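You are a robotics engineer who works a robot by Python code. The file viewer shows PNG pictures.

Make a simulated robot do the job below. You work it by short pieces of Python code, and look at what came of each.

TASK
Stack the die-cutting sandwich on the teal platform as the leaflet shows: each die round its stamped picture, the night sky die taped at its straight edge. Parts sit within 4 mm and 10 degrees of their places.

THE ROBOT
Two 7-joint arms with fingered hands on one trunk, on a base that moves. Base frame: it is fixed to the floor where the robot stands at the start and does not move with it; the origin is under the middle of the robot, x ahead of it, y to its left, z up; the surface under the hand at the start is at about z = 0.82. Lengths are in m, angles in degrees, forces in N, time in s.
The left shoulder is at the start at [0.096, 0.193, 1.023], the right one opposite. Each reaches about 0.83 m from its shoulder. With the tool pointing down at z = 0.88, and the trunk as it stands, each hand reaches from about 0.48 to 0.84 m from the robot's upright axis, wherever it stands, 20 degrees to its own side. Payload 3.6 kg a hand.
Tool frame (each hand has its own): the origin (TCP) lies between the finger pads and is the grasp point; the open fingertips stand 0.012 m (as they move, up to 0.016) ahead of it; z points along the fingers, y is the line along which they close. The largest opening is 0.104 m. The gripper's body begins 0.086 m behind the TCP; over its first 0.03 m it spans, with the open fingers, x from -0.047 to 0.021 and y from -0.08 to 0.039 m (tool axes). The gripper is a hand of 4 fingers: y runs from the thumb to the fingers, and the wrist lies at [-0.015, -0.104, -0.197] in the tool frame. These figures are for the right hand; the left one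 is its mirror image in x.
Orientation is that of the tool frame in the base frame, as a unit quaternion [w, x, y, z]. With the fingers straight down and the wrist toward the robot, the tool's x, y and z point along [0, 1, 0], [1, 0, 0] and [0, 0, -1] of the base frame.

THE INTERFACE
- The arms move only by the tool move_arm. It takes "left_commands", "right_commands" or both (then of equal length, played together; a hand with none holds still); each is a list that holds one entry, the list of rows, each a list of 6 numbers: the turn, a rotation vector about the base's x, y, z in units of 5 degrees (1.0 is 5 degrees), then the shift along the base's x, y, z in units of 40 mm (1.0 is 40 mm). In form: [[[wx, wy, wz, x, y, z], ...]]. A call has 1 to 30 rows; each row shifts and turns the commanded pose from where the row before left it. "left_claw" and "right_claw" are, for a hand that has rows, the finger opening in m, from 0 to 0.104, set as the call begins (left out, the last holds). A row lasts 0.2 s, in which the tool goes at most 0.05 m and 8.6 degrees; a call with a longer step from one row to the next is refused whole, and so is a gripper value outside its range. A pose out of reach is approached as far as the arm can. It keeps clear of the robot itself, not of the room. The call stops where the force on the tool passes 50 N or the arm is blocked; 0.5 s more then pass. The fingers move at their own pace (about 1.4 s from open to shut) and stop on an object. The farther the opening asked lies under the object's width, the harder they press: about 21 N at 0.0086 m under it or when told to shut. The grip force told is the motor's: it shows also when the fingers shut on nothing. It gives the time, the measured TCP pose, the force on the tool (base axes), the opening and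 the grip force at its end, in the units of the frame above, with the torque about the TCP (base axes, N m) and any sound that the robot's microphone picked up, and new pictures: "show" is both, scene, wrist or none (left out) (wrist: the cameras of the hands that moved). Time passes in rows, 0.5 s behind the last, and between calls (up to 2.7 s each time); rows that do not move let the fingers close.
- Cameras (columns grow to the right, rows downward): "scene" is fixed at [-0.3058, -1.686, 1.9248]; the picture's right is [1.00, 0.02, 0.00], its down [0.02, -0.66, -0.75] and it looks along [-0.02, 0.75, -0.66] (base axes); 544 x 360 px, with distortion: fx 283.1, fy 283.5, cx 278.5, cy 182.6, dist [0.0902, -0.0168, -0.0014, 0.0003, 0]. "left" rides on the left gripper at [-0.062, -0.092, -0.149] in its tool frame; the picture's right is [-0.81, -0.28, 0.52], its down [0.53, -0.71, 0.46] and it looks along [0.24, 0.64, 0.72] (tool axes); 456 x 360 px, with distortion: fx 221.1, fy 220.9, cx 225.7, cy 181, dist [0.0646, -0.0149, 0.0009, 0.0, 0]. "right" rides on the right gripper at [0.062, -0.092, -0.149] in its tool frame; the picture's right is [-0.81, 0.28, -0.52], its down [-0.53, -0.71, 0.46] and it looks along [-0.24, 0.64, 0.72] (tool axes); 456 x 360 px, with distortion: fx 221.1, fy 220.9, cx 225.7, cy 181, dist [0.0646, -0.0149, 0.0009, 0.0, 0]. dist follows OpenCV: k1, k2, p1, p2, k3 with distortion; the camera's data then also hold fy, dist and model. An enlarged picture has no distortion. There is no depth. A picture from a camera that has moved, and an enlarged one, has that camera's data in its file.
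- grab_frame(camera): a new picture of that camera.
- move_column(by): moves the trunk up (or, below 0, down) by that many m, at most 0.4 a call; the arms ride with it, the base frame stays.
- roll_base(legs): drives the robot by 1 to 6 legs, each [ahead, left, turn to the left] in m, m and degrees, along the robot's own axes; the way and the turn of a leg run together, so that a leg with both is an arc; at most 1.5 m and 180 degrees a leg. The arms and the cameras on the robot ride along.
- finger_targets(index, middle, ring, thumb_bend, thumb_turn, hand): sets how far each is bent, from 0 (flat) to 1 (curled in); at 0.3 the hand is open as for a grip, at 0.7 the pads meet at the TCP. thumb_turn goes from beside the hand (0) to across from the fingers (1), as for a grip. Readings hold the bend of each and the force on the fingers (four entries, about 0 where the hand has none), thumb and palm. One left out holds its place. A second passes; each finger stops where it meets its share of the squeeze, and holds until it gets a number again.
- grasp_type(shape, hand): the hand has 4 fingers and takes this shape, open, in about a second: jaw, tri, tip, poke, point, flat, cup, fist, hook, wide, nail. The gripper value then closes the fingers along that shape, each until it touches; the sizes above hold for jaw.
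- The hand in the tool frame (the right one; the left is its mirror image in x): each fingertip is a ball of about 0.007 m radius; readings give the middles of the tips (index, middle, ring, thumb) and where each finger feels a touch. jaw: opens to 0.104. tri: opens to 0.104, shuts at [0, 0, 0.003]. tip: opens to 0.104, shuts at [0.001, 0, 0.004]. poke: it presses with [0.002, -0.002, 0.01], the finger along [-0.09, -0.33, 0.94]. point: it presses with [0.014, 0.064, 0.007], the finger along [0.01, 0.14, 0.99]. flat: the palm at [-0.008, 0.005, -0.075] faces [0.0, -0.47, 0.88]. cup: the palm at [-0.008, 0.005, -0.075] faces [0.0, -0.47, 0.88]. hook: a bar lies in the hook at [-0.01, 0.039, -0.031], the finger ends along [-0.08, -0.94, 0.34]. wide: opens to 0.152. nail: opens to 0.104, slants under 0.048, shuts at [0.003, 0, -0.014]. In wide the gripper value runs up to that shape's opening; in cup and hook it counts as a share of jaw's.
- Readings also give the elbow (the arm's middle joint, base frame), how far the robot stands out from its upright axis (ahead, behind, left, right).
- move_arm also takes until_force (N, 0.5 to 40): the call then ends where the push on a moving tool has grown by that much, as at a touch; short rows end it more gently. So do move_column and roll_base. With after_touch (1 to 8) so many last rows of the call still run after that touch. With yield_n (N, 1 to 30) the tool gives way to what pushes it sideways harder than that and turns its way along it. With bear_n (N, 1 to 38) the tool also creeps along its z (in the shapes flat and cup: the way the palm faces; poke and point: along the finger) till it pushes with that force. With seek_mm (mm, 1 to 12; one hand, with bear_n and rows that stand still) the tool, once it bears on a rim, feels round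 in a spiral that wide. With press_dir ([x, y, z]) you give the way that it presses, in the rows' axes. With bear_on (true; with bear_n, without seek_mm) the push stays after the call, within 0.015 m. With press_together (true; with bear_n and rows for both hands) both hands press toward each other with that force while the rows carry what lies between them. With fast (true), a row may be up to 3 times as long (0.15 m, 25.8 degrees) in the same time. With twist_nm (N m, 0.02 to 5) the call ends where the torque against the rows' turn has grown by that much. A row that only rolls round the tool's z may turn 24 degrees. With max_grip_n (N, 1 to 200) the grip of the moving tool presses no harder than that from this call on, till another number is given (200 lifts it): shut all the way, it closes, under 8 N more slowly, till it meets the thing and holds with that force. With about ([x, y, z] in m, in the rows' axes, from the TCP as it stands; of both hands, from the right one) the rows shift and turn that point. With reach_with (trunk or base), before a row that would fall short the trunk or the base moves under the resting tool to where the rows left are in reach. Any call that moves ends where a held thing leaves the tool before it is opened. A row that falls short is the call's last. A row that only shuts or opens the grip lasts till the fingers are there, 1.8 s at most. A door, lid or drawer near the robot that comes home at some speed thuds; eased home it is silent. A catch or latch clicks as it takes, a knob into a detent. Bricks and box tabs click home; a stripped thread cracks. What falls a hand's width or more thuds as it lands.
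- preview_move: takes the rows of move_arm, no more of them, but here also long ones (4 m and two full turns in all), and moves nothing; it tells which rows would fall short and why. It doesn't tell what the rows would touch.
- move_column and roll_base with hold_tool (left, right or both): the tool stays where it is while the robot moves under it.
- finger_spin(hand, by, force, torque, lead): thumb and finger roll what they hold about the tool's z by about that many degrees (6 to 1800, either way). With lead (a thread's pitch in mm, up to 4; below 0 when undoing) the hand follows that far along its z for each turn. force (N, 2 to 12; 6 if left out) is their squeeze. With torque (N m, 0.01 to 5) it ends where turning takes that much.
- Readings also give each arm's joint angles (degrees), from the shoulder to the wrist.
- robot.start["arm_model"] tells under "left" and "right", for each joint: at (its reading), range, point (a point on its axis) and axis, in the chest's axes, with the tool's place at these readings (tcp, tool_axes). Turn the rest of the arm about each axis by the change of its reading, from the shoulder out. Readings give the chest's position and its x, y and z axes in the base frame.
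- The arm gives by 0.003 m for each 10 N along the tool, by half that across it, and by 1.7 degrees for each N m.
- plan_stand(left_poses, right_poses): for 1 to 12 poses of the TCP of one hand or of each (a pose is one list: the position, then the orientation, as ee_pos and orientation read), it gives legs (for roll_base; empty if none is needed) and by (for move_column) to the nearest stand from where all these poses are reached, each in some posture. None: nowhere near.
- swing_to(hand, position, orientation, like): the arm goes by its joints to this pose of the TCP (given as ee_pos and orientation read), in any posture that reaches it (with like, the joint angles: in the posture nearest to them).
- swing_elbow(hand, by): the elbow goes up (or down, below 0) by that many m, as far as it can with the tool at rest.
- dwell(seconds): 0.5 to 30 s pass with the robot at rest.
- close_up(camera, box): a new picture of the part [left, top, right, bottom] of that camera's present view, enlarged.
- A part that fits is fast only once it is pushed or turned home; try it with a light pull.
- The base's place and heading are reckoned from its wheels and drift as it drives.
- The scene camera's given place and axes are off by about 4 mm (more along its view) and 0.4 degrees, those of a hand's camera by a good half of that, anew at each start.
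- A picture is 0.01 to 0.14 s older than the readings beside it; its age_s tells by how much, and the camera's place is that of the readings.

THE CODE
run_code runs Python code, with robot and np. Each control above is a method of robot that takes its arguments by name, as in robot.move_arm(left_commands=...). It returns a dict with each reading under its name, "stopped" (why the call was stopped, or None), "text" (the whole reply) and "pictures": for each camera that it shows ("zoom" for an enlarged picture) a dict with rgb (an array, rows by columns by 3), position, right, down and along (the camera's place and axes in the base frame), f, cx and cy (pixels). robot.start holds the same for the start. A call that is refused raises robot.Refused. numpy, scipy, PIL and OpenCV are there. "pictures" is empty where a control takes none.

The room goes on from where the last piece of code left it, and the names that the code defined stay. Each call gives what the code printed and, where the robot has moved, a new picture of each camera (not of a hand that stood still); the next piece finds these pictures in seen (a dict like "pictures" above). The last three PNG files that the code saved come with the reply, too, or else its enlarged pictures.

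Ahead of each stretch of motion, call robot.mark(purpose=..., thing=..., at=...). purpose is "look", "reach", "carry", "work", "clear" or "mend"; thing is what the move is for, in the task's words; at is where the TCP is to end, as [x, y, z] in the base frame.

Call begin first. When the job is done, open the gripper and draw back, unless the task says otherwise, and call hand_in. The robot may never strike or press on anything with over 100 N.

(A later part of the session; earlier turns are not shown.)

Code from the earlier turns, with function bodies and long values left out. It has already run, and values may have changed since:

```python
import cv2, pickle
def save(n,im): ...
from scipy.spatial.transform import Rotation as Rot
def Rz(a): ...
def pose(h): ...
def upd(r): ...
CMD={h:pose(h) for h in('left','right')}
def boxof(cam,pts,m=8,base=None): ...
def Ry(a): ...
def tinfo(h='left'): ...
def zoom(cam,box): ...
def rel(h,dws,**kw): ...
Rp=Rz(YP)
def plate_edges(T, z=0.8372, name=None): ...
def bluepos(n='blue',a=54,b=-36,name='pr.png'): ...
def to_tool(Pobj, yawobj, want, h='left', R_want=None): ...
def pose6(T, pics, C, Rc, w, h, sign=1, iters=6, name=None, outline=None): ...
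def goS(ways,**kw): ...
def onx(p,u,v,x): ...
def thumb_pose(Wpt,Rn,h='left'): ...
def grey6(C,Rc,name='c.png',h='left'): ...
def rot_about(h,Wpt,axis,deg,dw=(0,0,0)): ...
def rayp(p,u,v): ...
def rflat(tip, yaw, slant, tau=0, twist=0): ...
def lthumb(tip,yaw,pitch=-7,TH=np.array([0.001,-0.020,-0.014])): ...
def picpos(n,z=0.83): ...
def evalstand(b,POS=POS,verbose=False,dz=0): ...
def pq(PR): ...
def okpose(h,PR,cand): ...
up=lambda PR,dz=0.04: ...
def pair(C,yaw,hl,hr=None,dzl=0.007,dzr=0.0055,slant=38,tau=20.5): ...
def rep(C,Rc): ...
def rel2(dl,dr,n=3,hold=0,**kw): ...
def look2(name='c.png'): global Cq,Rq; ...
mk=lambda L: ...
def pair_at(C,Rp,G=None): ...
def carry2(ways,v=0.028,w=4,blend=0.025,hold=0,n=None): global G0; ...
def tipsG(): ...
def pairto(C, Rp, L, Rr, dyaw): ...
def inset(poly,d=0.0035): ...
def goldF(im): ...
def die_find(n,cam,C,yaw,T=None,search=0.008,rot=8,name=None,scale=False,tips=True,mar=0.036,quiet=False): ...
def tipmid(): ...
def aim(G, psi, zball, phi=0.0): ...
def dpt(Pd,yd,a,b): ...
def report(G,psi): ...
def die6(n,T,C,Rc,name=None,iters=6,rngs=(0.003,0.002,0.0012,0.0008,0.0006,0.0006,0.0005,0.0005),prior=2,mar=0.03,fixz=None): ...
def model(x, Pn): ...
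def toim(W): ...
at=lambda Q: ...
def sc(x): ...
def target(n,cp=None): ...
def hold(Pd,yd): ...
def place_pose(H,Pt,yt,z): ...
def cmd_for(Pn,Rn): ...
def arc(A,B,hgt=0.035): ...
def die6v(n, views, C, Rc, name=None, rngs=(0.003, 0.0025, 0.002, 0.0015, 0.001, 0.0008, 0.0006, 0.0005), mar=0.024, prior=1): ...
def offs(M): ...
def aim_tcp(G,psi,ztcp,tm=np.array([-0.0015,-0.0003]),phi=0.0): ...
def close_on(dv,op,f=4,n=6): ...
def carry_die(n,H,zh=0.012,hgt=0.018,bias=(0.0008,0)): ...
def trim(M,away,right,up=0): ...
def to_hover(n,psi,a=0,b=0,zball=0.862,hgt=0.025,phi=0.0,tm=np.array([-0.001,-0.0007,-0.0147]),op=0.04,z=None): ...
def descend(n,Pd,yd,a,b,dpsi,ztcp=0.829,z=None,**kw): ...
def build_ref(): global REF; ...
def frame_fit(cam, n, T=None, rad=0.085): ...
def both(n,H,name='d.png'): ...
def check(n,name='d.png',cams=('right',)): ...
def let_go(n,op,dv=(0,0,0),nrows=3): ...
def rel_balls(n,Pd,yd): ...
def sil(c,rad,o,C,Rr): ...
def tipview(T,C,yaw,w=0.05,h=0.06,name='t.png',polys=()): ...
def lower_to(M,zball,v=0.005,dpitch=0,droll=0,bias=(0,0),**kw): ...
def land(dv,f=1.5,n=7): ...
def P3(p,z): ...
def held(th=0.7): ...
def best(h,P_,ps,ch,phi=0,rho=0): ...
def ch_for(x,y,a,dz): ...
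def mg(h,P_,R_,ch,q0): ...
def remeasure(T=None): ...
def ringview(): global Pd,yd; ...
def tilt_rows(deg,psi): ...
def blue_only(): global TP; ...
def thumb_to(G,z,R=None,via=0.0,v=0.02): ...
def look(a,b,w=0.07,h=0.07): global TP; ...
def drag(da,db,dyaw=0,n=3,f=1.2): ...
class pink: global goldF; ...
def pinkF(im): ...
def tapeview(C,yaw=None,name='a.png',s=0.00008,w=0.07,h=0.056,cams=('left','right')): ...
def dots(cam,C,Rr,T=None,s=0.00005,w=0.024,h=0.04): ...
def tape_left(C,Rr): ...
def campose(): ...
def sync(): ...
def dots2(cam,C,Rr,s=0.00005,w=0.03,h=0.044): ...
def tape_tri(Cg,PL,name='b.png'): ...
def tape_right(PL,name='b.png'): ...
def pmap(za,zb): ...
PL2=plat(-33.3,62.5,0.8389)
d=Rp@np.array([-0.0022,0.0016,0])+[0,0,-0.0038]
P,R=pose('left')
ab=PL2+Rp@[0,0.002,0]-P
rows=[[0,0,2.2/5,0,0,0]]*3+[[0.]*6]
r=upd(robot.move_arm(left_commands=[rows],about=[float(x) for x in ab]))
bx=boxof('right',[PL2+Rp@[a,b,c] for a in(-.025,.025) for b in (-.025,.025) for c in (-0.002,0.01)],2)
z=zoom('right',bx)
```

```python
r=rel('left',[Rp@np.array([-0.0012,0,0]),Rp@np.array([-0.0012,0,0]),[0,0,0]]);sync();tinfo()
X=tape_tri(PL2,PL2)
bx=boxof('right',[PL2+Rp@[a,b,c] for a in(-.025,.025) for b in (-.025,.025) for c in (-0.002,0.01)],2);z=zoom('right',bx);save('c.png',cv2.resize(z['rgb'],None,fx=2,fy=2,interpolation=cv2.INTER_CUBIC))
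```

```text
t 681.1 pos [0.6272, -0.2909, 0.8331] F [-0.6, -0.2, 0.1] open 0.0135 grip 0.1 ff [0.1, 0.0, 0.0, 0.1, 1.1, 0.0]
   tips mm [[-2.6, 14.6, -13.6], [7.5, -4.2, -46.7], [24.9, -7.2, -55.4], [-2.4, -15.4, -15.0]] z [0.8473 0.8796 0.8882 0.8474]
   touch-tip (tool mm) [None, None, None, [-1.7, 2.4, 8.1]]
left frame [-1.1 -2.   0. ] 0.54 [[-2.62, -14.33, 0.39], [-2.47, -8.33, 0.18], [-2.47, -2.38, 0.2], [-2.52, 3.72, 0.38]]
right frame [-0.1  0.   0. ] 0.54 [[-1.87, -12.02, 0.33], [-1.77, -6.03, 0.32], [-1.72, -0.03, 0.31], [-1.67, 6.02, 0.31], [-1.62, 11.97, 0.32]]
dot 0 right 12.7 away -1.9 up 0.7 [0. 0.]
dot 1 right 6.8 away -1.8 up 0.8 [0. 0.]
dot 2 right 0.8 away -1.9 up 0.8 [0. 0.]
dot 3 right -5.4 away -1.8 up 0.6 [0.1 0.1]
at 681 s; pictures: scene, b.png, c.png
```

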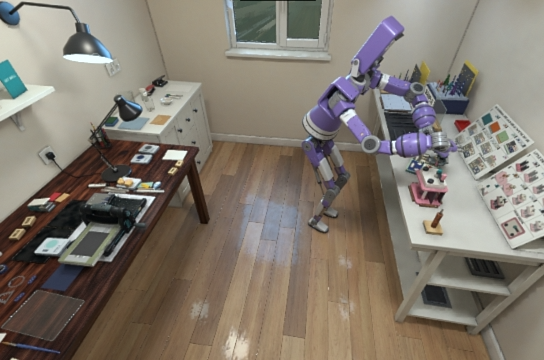

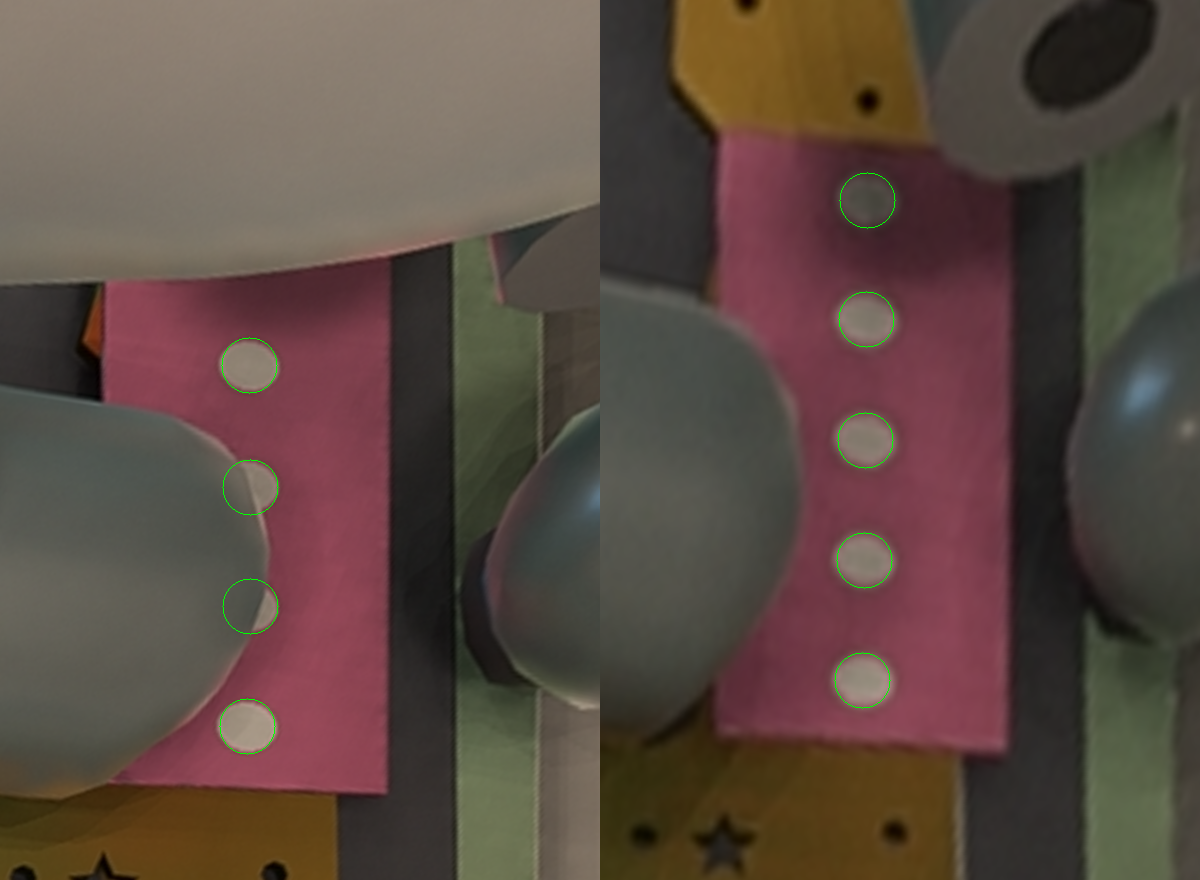

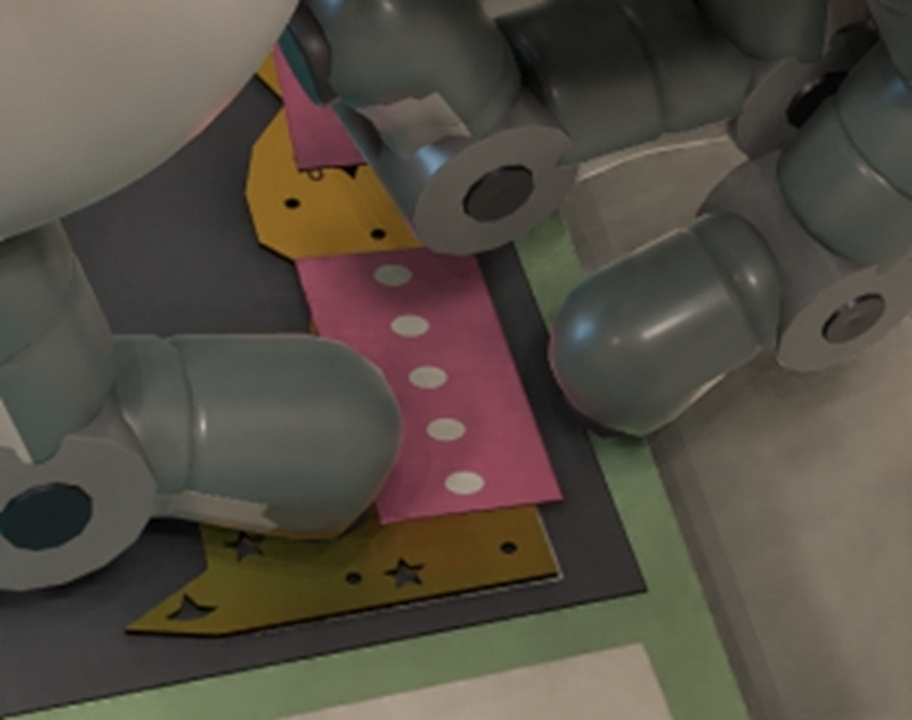

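```python
r=rel('left',[Rp@np.array([0.0013,0.0003,0.0004]),Rp@np.array([0.0013,0.0002,0.0003])]+[[0,0,0]]*6);sync();tinfo()
X=tape_tri(PL2,PL2)
bx=boxof('right',[PL2+Rp@[a,b,c] for a in(-.025,.025) for b in (-.025,.025) for c in (-0.002,0.01)],2);z=zoom('right',bx);save('c.png',cv2.resize(z['rgb'],None,fx=2,fy=2,interpolation=cv2.INTER_CUBIC))
```

```text
t 683.2 pos [0.6294, -0.2897, 0.8337] F [-0.4, -0.4, 0.6] open 0.0138 grip 0.0 ff [0.1, 0.0, 0.1, 0.0, 0.3, 0.0]
   tips mm [[-2.6, 14.6, -13.6], [7.5, -4.2, -46.7], [24.9, -7.2, -55.4], [-0.7, -13.5, -16.0]] z [0.8479 0.8802 0.8888 0.8491]
   touch-tip (tool mm) [None, None, None, None]
left frame [-2.   0.1  0. ] 0.4 [[-1.07, -10.73, 0.38], [-1.22, 7.42, 0.37]]
right frame [-0.1  0.   0. ] 0.53 [[0.63, -10.52, 0.33], [0.63, -4.53, 0.32], [0.58, 1.52, 0.31], [0.58, 7.52, 0.32], [0.53, 13.58, 0.32]]
dot 0 right 11.2 away 0.5 up 0.8 [0. 0.]
dot 3 right -7.0 away 0.4 up 0.5 [0. 0.]
at 683 s; pictures: scene, b.png, c.png
```

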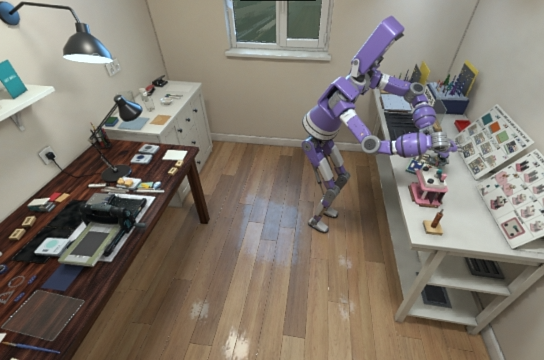

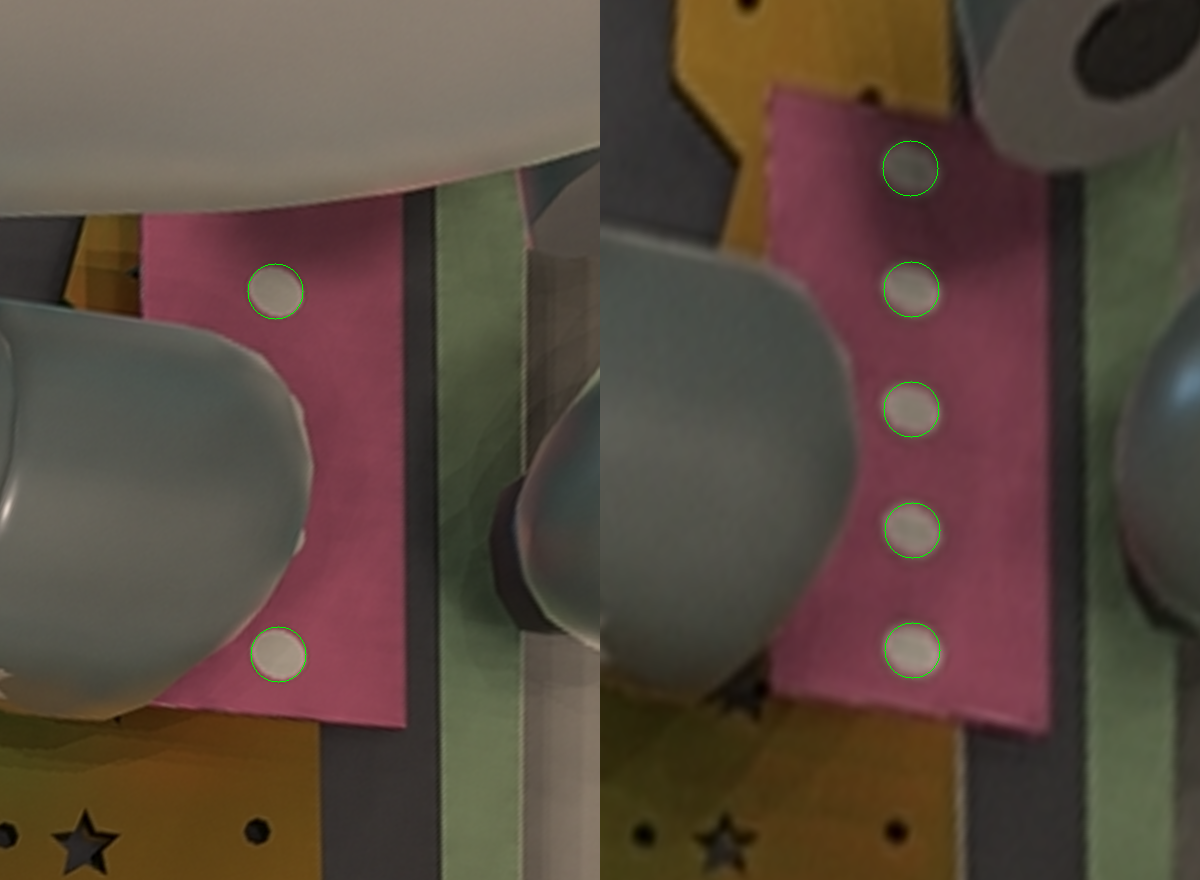

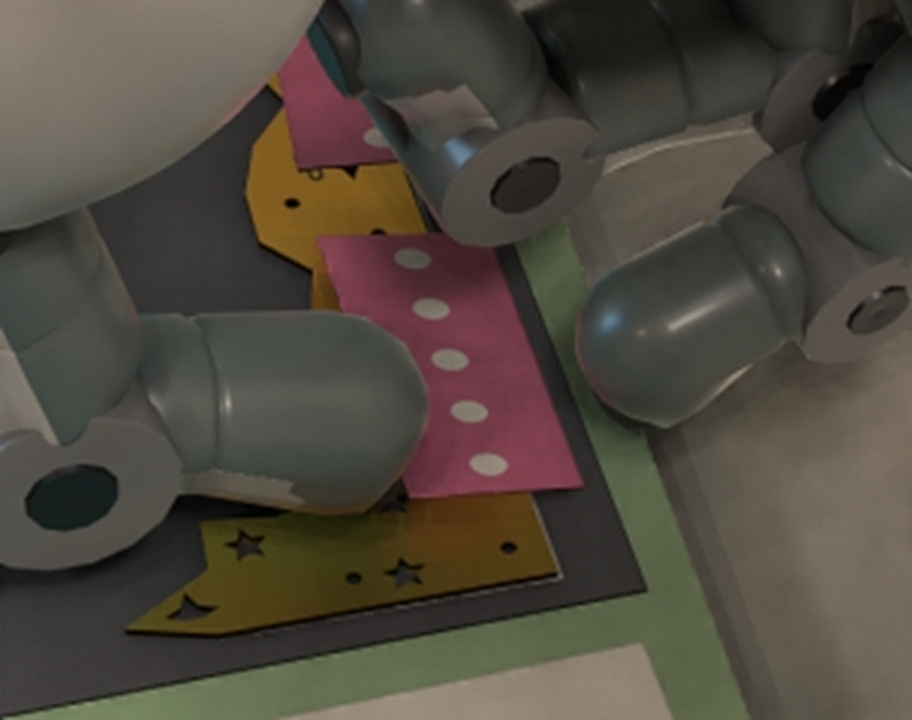

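```python
r=rel('left',[Rp@np.array([0.0002,-0.0003,0.0014])]*2+[[0,0,0]]*4);sync();tinfo()
X=tape_tri(PL2,PL2)
bx=boxof('right',[PL2+Rp@[a,b,c] for a in(-.025,.025) for b in (-.025,.025) for c in (-0.002,0.01)],2);z=zoom('right',bx);save('c.png',cv2.resize(z['rgb'],None,fx=2,fy=2,interpolation=cv2.INTER_CUBIC))
```

```text
t 684.5 pos [0.6307, -0.2926, 0.8352] F [-0.3, -0.5, 0.2] open 0.0138 grip 0.0 ff [0.0, 0.0, 0.1, 0.0, 0.1, 0.0]
   tips mm [[-2.6, 14.6, -13.6], [7.5, -4.2, -46.7], [24.9, -7.2, -55.4], [-0.7, -13.5, -16.0]] z [0.8494 0.8817 0.8903 0.8506]
   touch-tip (tool mm) [None, None, None, None]
left frame [-1.2 -2.1  0. ] 0.55 [[2.13, -12.22, 0.37], [1.48, 5.42, 0.31]]
right frame [-0.1  0.1  0. ] 0.5 [[2.53, -9.18, 0.31], [2.48, -3.48, 0.31], [2.43, 2.22, 0.3], [2.33, 7.87, 0.3], [2.23, 13.52, 0.29]]
dot 0 right 11.2 away 2.0 up 2.2 [0.1 0.1]
dot 3 right -7.1 away 2.2 up 0.7 [0. 0.]
at 685 s; pictures: scene, b.png, c.png
```

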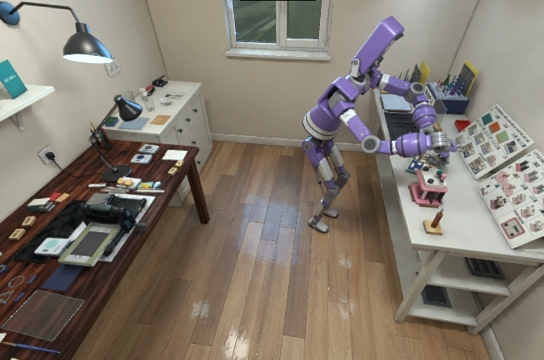

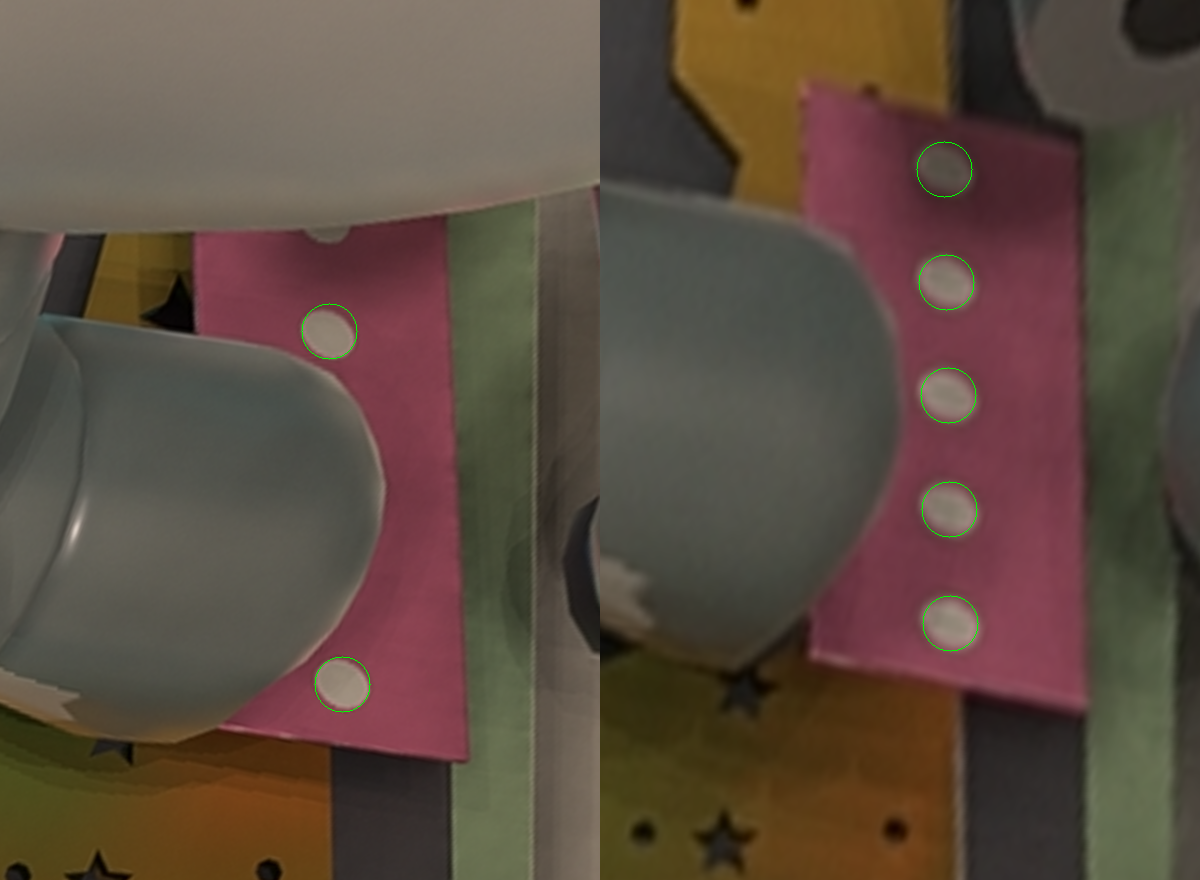

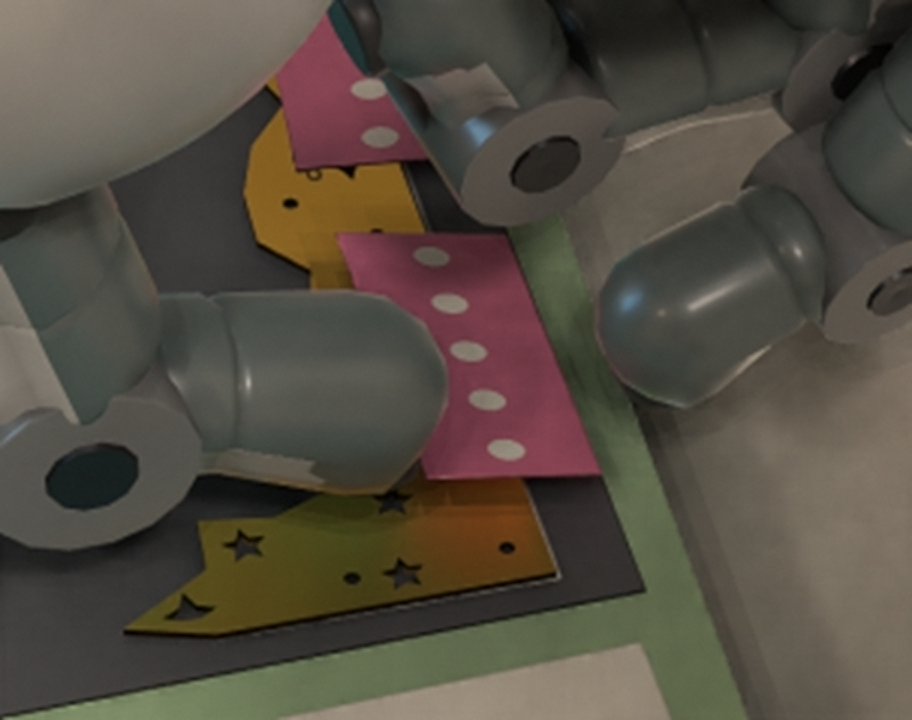

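```python
r=rel('left',[Rp@np.array([-0.0011,-0.0002,0.0])]*2+[[0,0,0]]*2);sync();tinfo()
X=tape_tri(PL2,PL2)
bx=boxof('right',[PL2+Rp@[a,b,c] for a in(-.025,.025) for b in (-.025,.025) for c in (-0.002,0.01)],2);z=zoom('right',bx);save('c.png',cv2.resize(z['rgb'],None,fx=2,fy=2,interpolation=cv2.INTER_CUBIC))
```

```text
t 685.4 pos [0.627, -0.2892, 0.8373] F [0.2, 0.2, 1.3] open 0.0138 grip 0.1 ff [0.1, 0.1, 0.0, 0.0, 0.2, 0.0]
   tips mm [[-2.6, 14.6, -13.6], [7.5, -4.2, -46.7], [24.9, -7.2, -55.4], [-0.7, -13.5, -16.0]] z [0.8515 0.8838 0.8924 0.8527]
   touch-tip (tool mm) [None, None, None, None]
left frame [-2.6  0.4  0. ] 0.44 [[-1.42, -10.73, 0.37], [-1.77, 6.52, 0.25], [-1.82, 12.27, 0.21]]
right frame [-0.1  0.1  0. ] 0.55 [[-0.27, -9.93, 0.32], [-0.12, -4.43, 0.31], [-0.02, 1.07, 0.3], [0.08, 6.57, 0.3], [0.23, 12.02, 0.29]]
dot 0 right 12.9 away -1.1 up 3.5 [0. 0.]
dot 3 right -5.1 away -0.3 up 1.6 [0. 0.]
dot 4 right -11.2 away 0.1 up 0.9 [0.1 0.1]
at 685 s; pictures: scene, left, b.png, c.png
```

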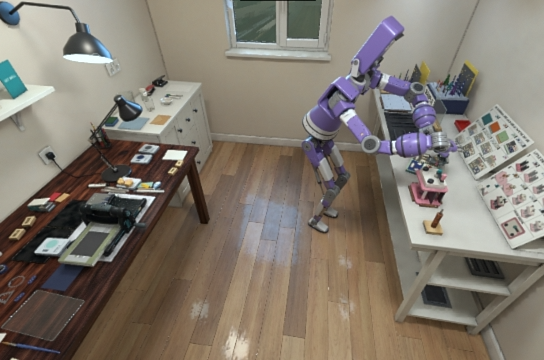

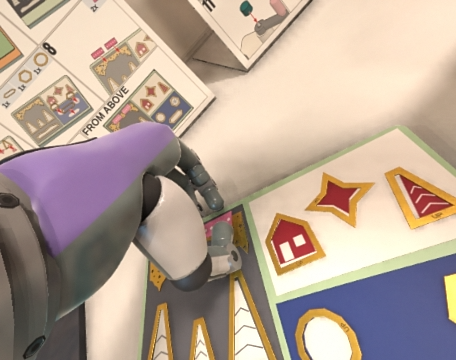

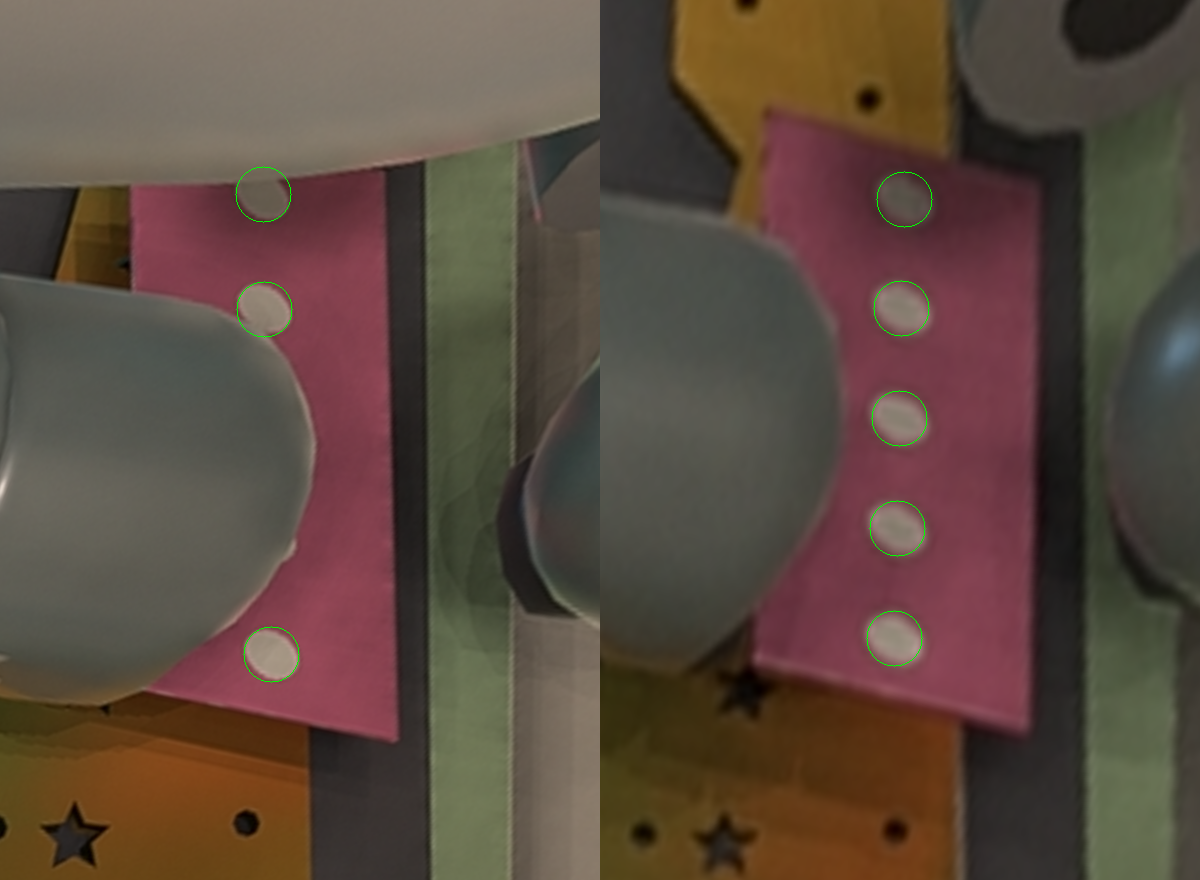

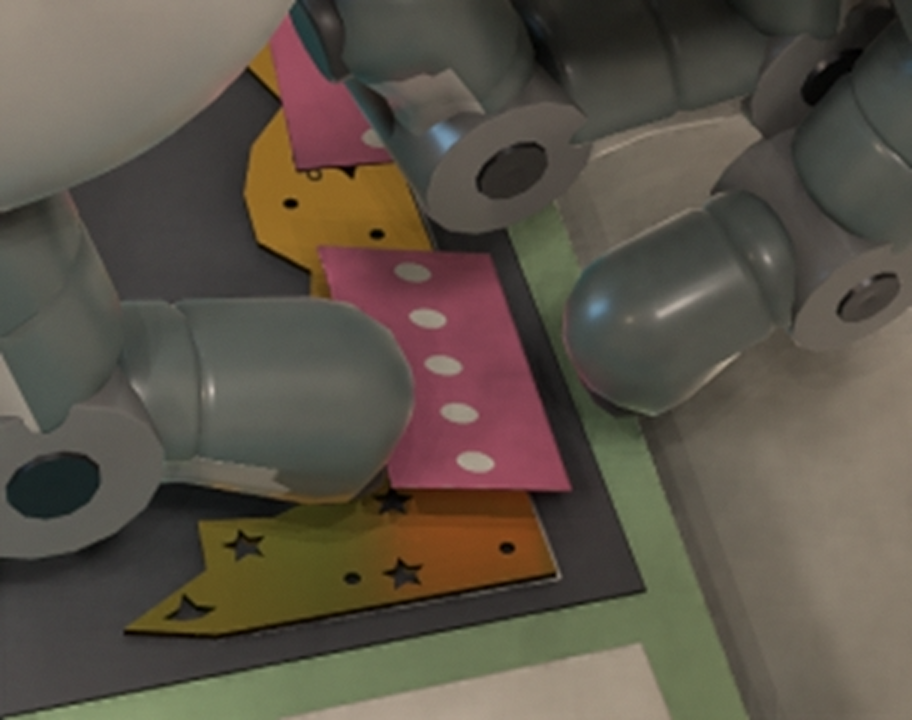

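```python
r=rel('left',[Rp@np.array([0.0007,0.0003,0.0015])]*2+[[0,0,0]]*4);sync();tinfo()
X=tape_tri(PL2,PL2)
bx=boxof('right',[PL2+Rp@[a,b,c] for a in(-.025,.025) for b in (-.025,.025) for c in (-0.002,0.01)],2);z=zoom('right',bx);save('c.png',cv2.resize(z['rgb'],None,fx=2,fy=2,interpolation=cv2.INTER_CUBIC))
```

```text
t 686.7 pos [0.629, -0.291, 0.8401] F [-0.1, -0.3, 1.1] open 0.0138 grip 0.1 ff [0.0, 0.1, 0.0, 0.0, 0.1, 0.0]
   tips mm [[-2.6, 14.6, -13.6], [7.5, -4.2, -46.7], [24.9, -7.2, -55.4], [-0.7, -13.5, -16.0]] z [0.8543 0.8866 0.8952 0.8555]
   touch-tip (tool mm) [None, None, None, None]
left frame [-2.8 -0.4  0. ] 0.49 [[2.17, -10.13, 0.33], [-0.37, 11.82, 0.28]]
right frame [-0.1  0.1  0. ] 0.54 [[2.83, -7.43, 0.29], [2.53, -2.33, 0.28], [2.53, 2.72, 0.21], [2.28, 7.82, 0.19], [1.78, 12.87, 0.26]]
dot 0 right 12.8 away 1.1 up 6.2 [0.1 0.1]
dot 4 right -11.0 away 1.2 up 1.9 [0.1 0.1]
at 687 s; pictures: scene, left, b.png, c.png
```

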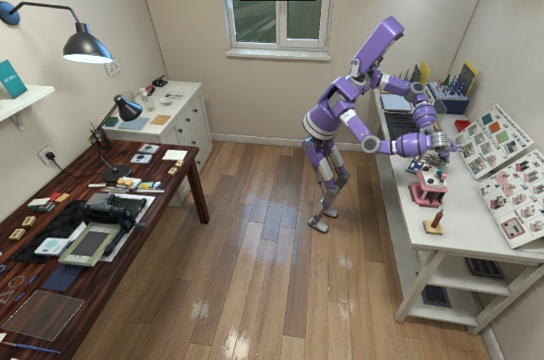

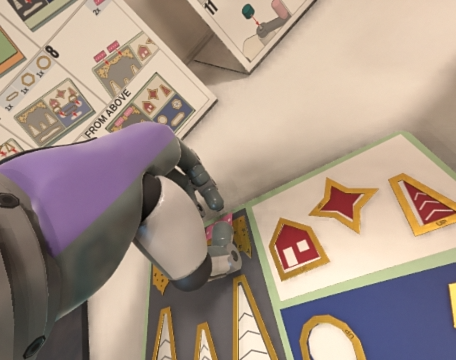

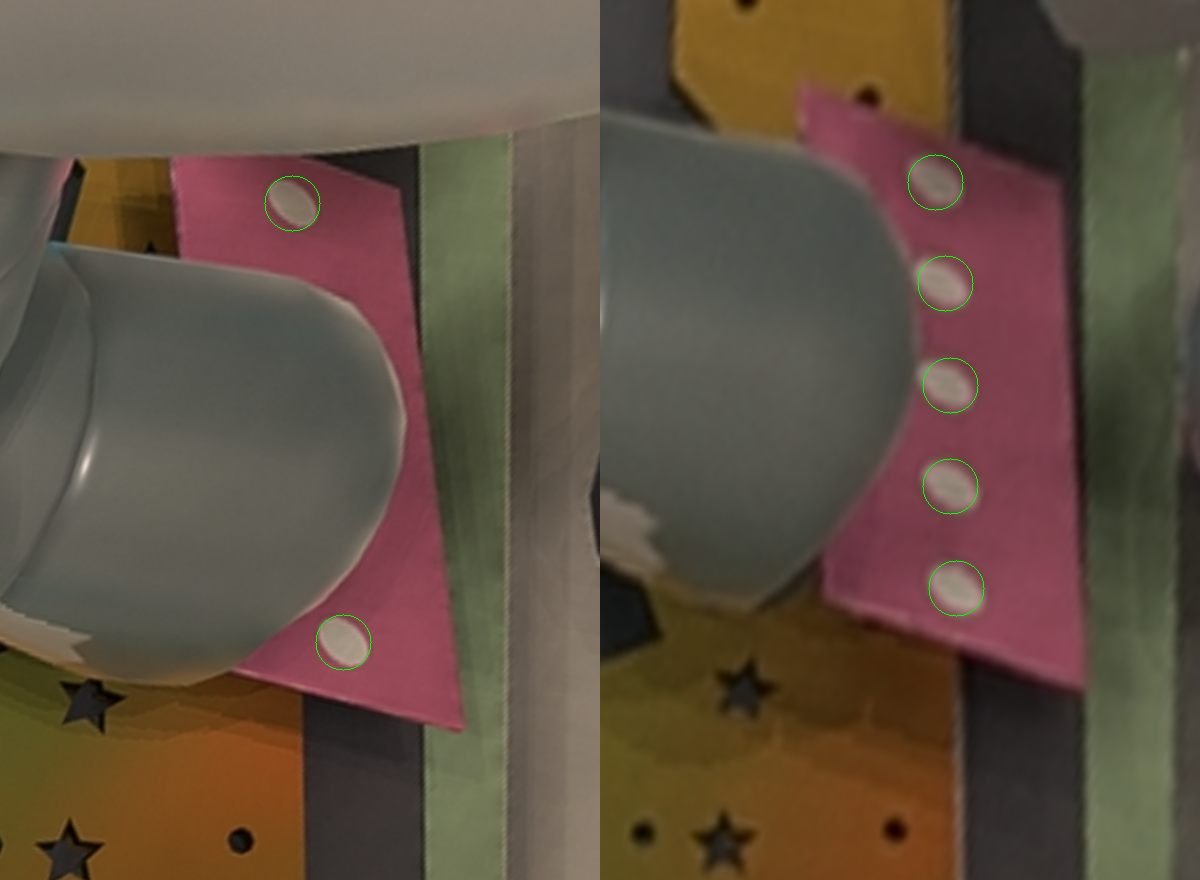

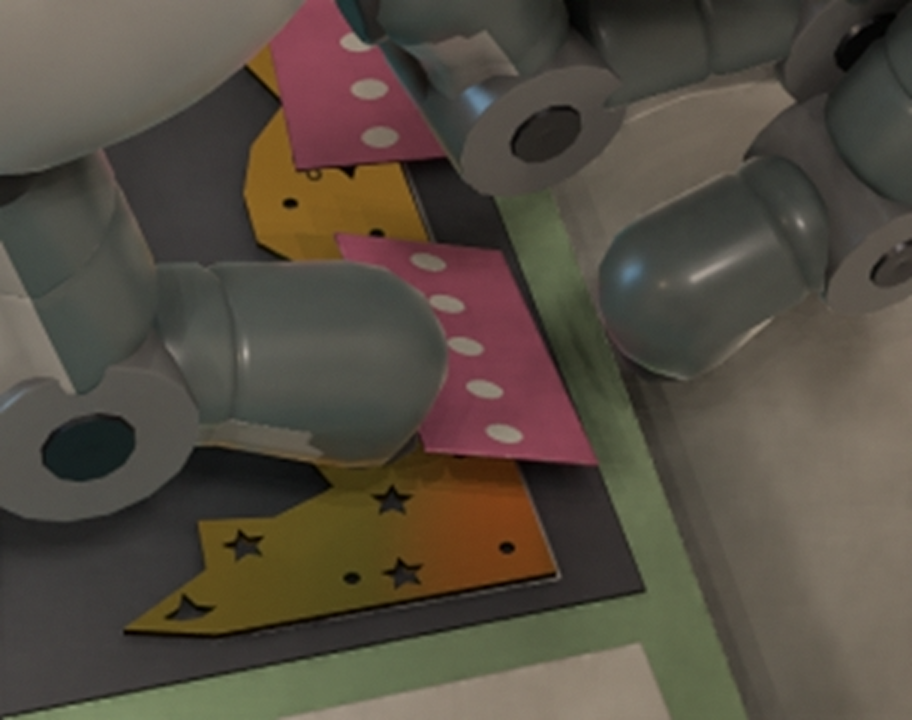

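```python
r=rel('left',[Rp@np.array([-0.0003,0.0002,0.0015])]*2+[[0,0,0]]*5);sync();tinfo()
X=tape_tri(PL2,PL2)
bx=boxof('right',[PL2+Rp@[a,b,c] for a in(-.025,.025) for b in (-.025,.025) for c in (-0.002,0.01)],2);z=zoom('right',bx);save('c.png',cv2.resize(z['rgb'],None,fx=2,fy=2,interpolation=cv2.INTER_CUBIC))
```

```text
t 688.2 pos [0.6298, -0.2886, 0.843] F [0.1, -0.4, 0.1] open 0.0138 grip 0.0 ff [0.1, 0.0, 0.0, 0.1, 0.1, 0.0]
   tips mm [[-2.6, 14.6, -13.6], [7.5, -4.2, -46.7], [24.9, -7.2, -55.4], [-0.7, -13.5, -16.0]] z [0.8572 0.8895 0.8981 0.8584]
   touch-tip (tool mm) [None, None, None, None]
left frame [-2.5  0.3  0. ] 0.57 [[2.43, -7.58, 0.26]]
right frame [-0.1  0.   0. ] 0.54 [[2.13, -4.53, 0.24], [2.08, 0.12, 0.24], [2.13, 4.77, 0.22], [2.23, 9.47, 0.15], [2.17, 14.08, 0.16]]
dot 0 right 11.9 away -0.3 up 8.6 [0.1 0.1]
at 688 s; pictures: scene, left, b.png, c.png
```

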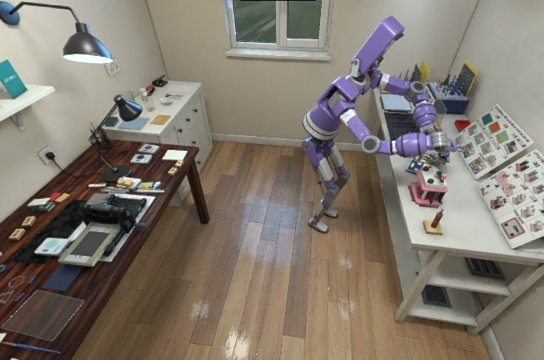

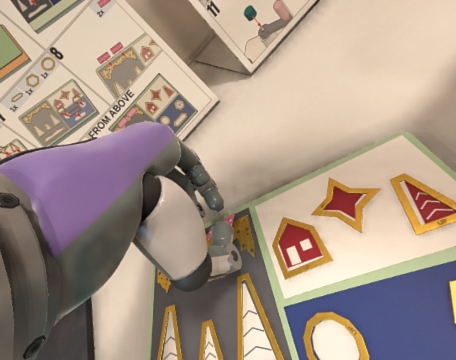

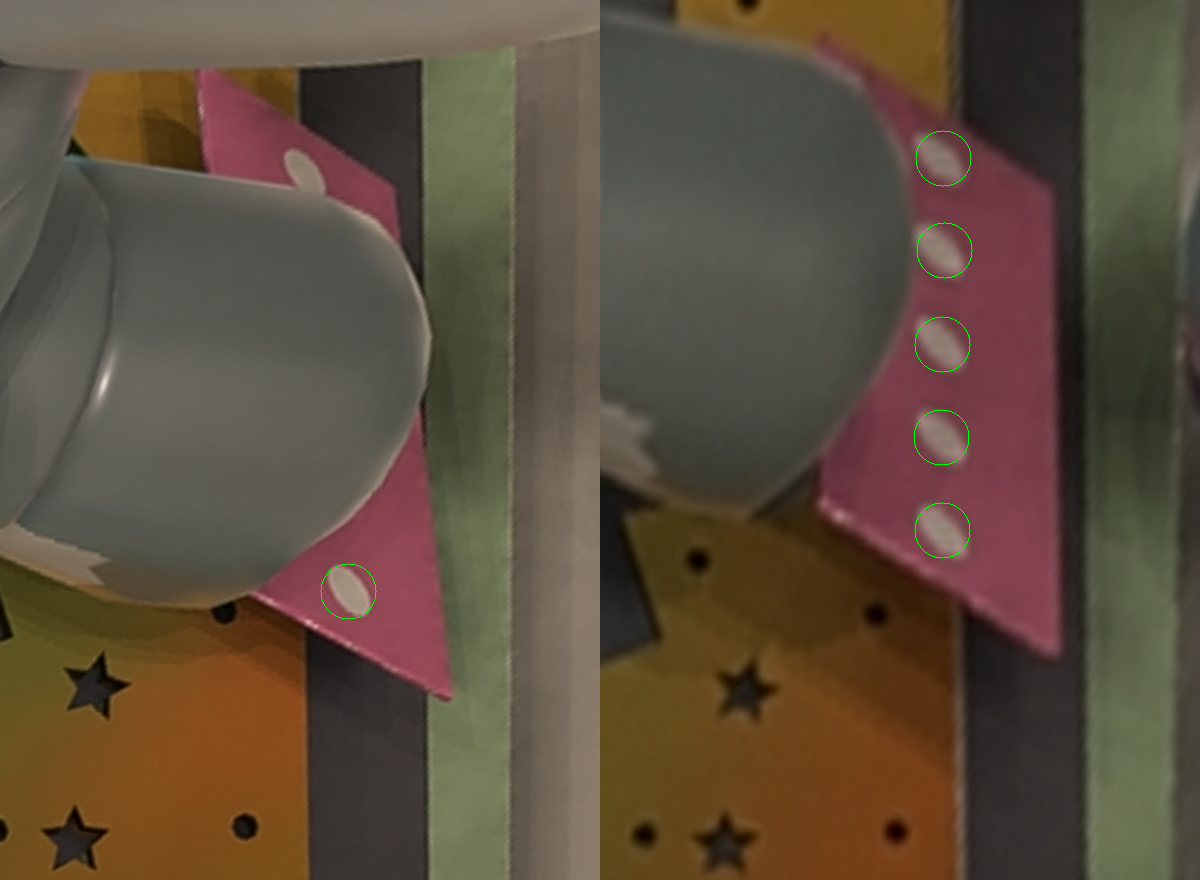

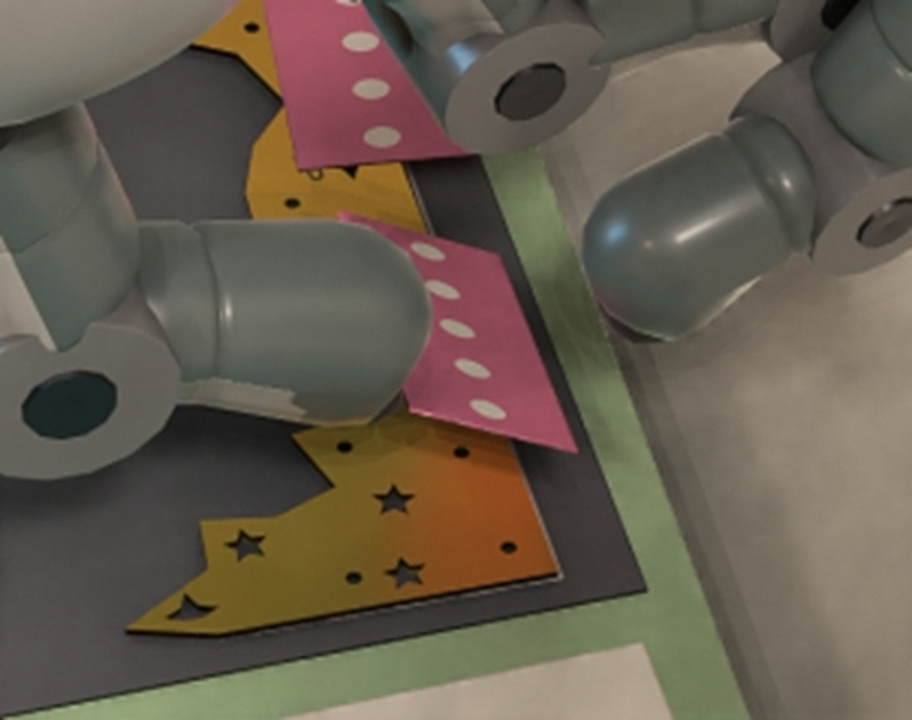

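```python
robot.mark(purpose='mend',thing='tape',at=[0.6245,-0.285,0.836])
P,R=pose('left');Hg=PL2+Rp@[-0.0064,-0.008,0.012];ab=Hg-P
psi=np.degrees(np.arctan2(R[1,1],R[0,1]));print(psi)
rv=Rot.from_matrix(Rz(psi)@Ry(4.5)@Rz(-psi)).as_rotvec(degrees=True)
d=Rz(psi)@np.array([-0.0052,0,0])+Rp@np.array([-0.0011,0,0])+[0,0,-0.006]
rows=[list(rv/5/6)+list(d/6/0.04)]*6+[[0.]*6]*2
r=upd(robot.move_arm(left_commands=[rows],about=[float(x) for x in ab],left_claw=0.002));print(r['stopped']);sync();CMD['left']=pose('left');tinfo()
def side(PL=None):
    PL=PL2 if PL is None else PL
    bx=boxof('right',[PL+Rp@[a,b,c] for a in(-.025,.025) for b in (-.025,.025) for c in (-0.002,0.01)],2);z=zoom('right',bx);save('c.png',cv2.resize(z['rgb'],None,fx=2,fy=2,interpolation=cv2.INTER_CUBIC))
side()
try: X=tape_tri(PL2,PL2)
except Exception as e: print(e)
```

```text
-25.72322127498674
None
t 689.9 pos [0.6248, -0.2869, 0.8372] F [-0.5, -0.5, 0.0] open 0.0001 grip 2.0 ff [0.1, 0.0, 0.1, 0.0, 0.0, 0.0]
   tips mm [[-4.1, 4.1, -13.6], [7.8, -3.9, -50.6], [24.8, -7.2, -57.8], [-2.3, -8.0, -15.5]] z [0.8507 0.8879 0.8952 0.8529]
   touch-tip (tool mm) [None, None, None, None]
left frame [-1.  -0.1  0. ] 0.48 [[3.53, 6.28, 0.26], [4.47, 11.92, 0.32], [8.83, 13.02, 0.14]]
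right frame [-0.2  0.1  0. ] 0.52 [[5.08, 12.72, 0.29]]
dot 0 right -3.3 away 1.4 up 8.1 [1.8 1.8]
dot 0 right -11.4 away 4.7 up 1.3 [0.1 0.1]
dot 0 right -7.0 away 3.6 up 7.9 [1.2 1.2]
at 690 s; pictures: scene, left, c.png, b.png
```

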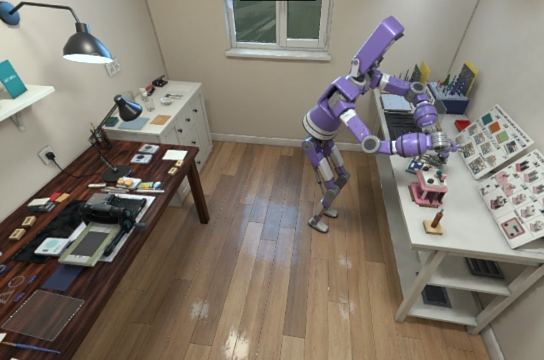

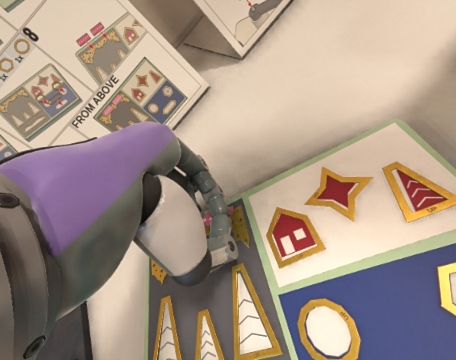

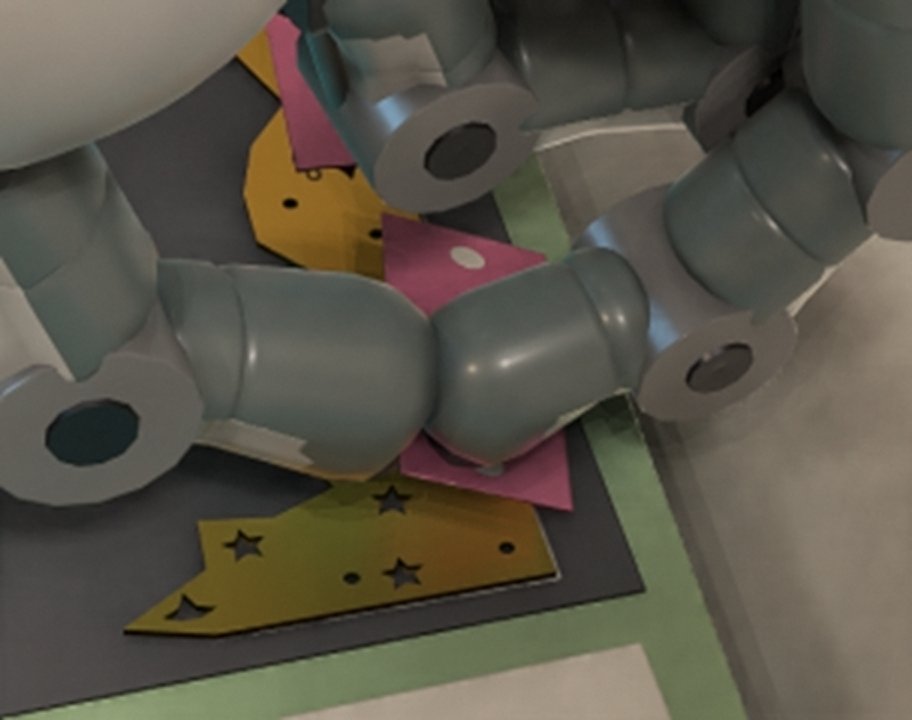

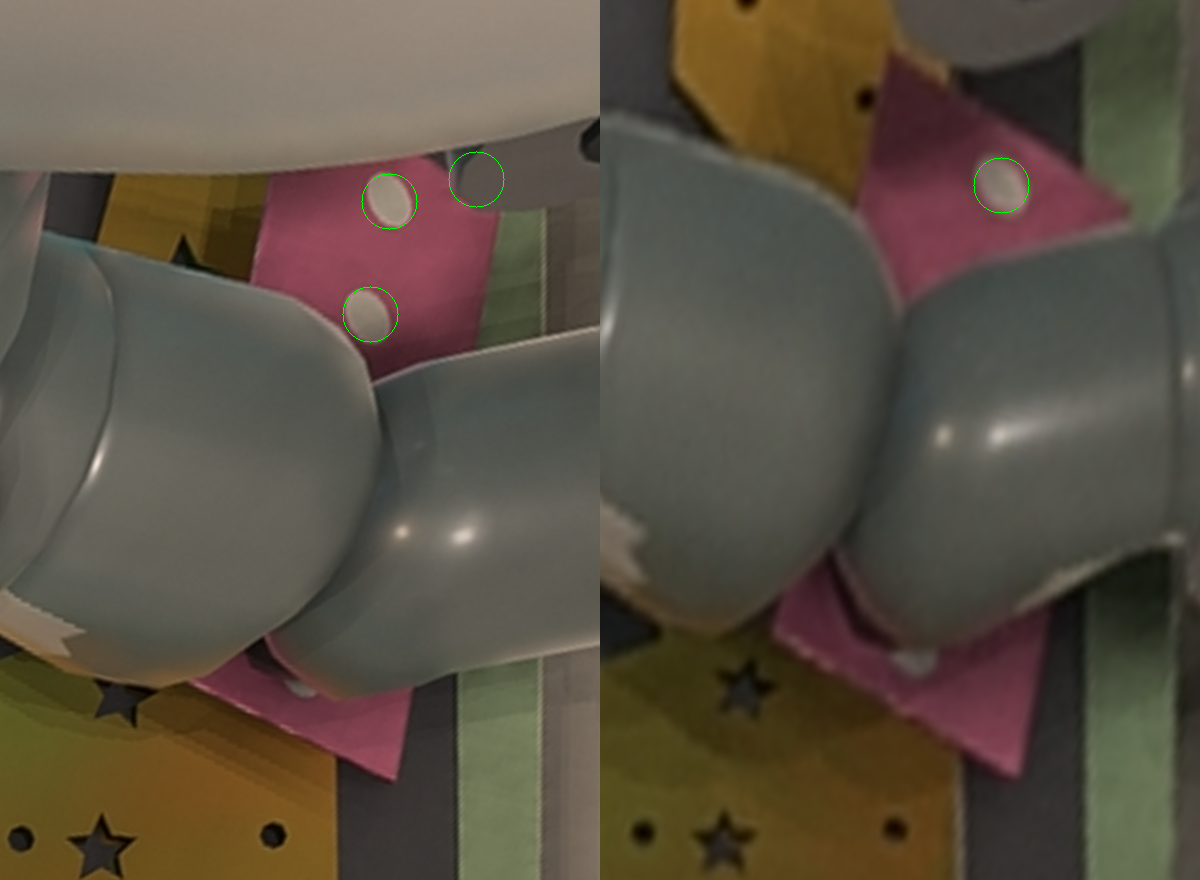

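```python
P,R=pose('left');ab=PL2+Rp@[0.0025,0,0.002]-P
d=Rp@np.array([-0.0020,0.0003,0])
rows=[[0,0,9/5/4]+list(d/4/0.04)]*4+[[0.]*6]
r=upd(robot.move_arm(left_commands=[rows],about=[float(x) for x in ab]));print(r['stopped']);sync();CMD['left']=pose('left');tinfo()
side()
try: X=tape_tri(PL2,PL2)
except Exception as e: print(e)
```

```text
None
t 691.1 pos [0.6218, -0.2891, 0.8373] F [-0.2, -0.8, 0.0] open 0.0001 grip 1.4 ff [0.0, 0.0, 0.0, 0.1, 0.0, 0.1]
   tips mm [[-4.1, 4.1, -13.6], [7.8, -3.9, -50.6], [24.8, -7.2, -57.8], [-1.8, -8.0, -14.6]] z [0.8508 0.888  0.8953 0.8522]
   touch-tip (tool mm) [None, None, None, None]
left frame [-1.8 -0.9  0. ] 0.41 [[1.13, 4.62, 0.36], [1.38, 10.52, 0.31]]
right frame [-0.2  0.2  0. ] 0.49 [[2.23, 11.82, 0.3]]
dot 0 right 2.3 away -2.8 up 13.8 [1.4 1.4]
dot 0 right -9.5 away 1.7 up 2.7 [0.1 0.1]
at 691 s; pictures: scene, left, c.png, b.png
```

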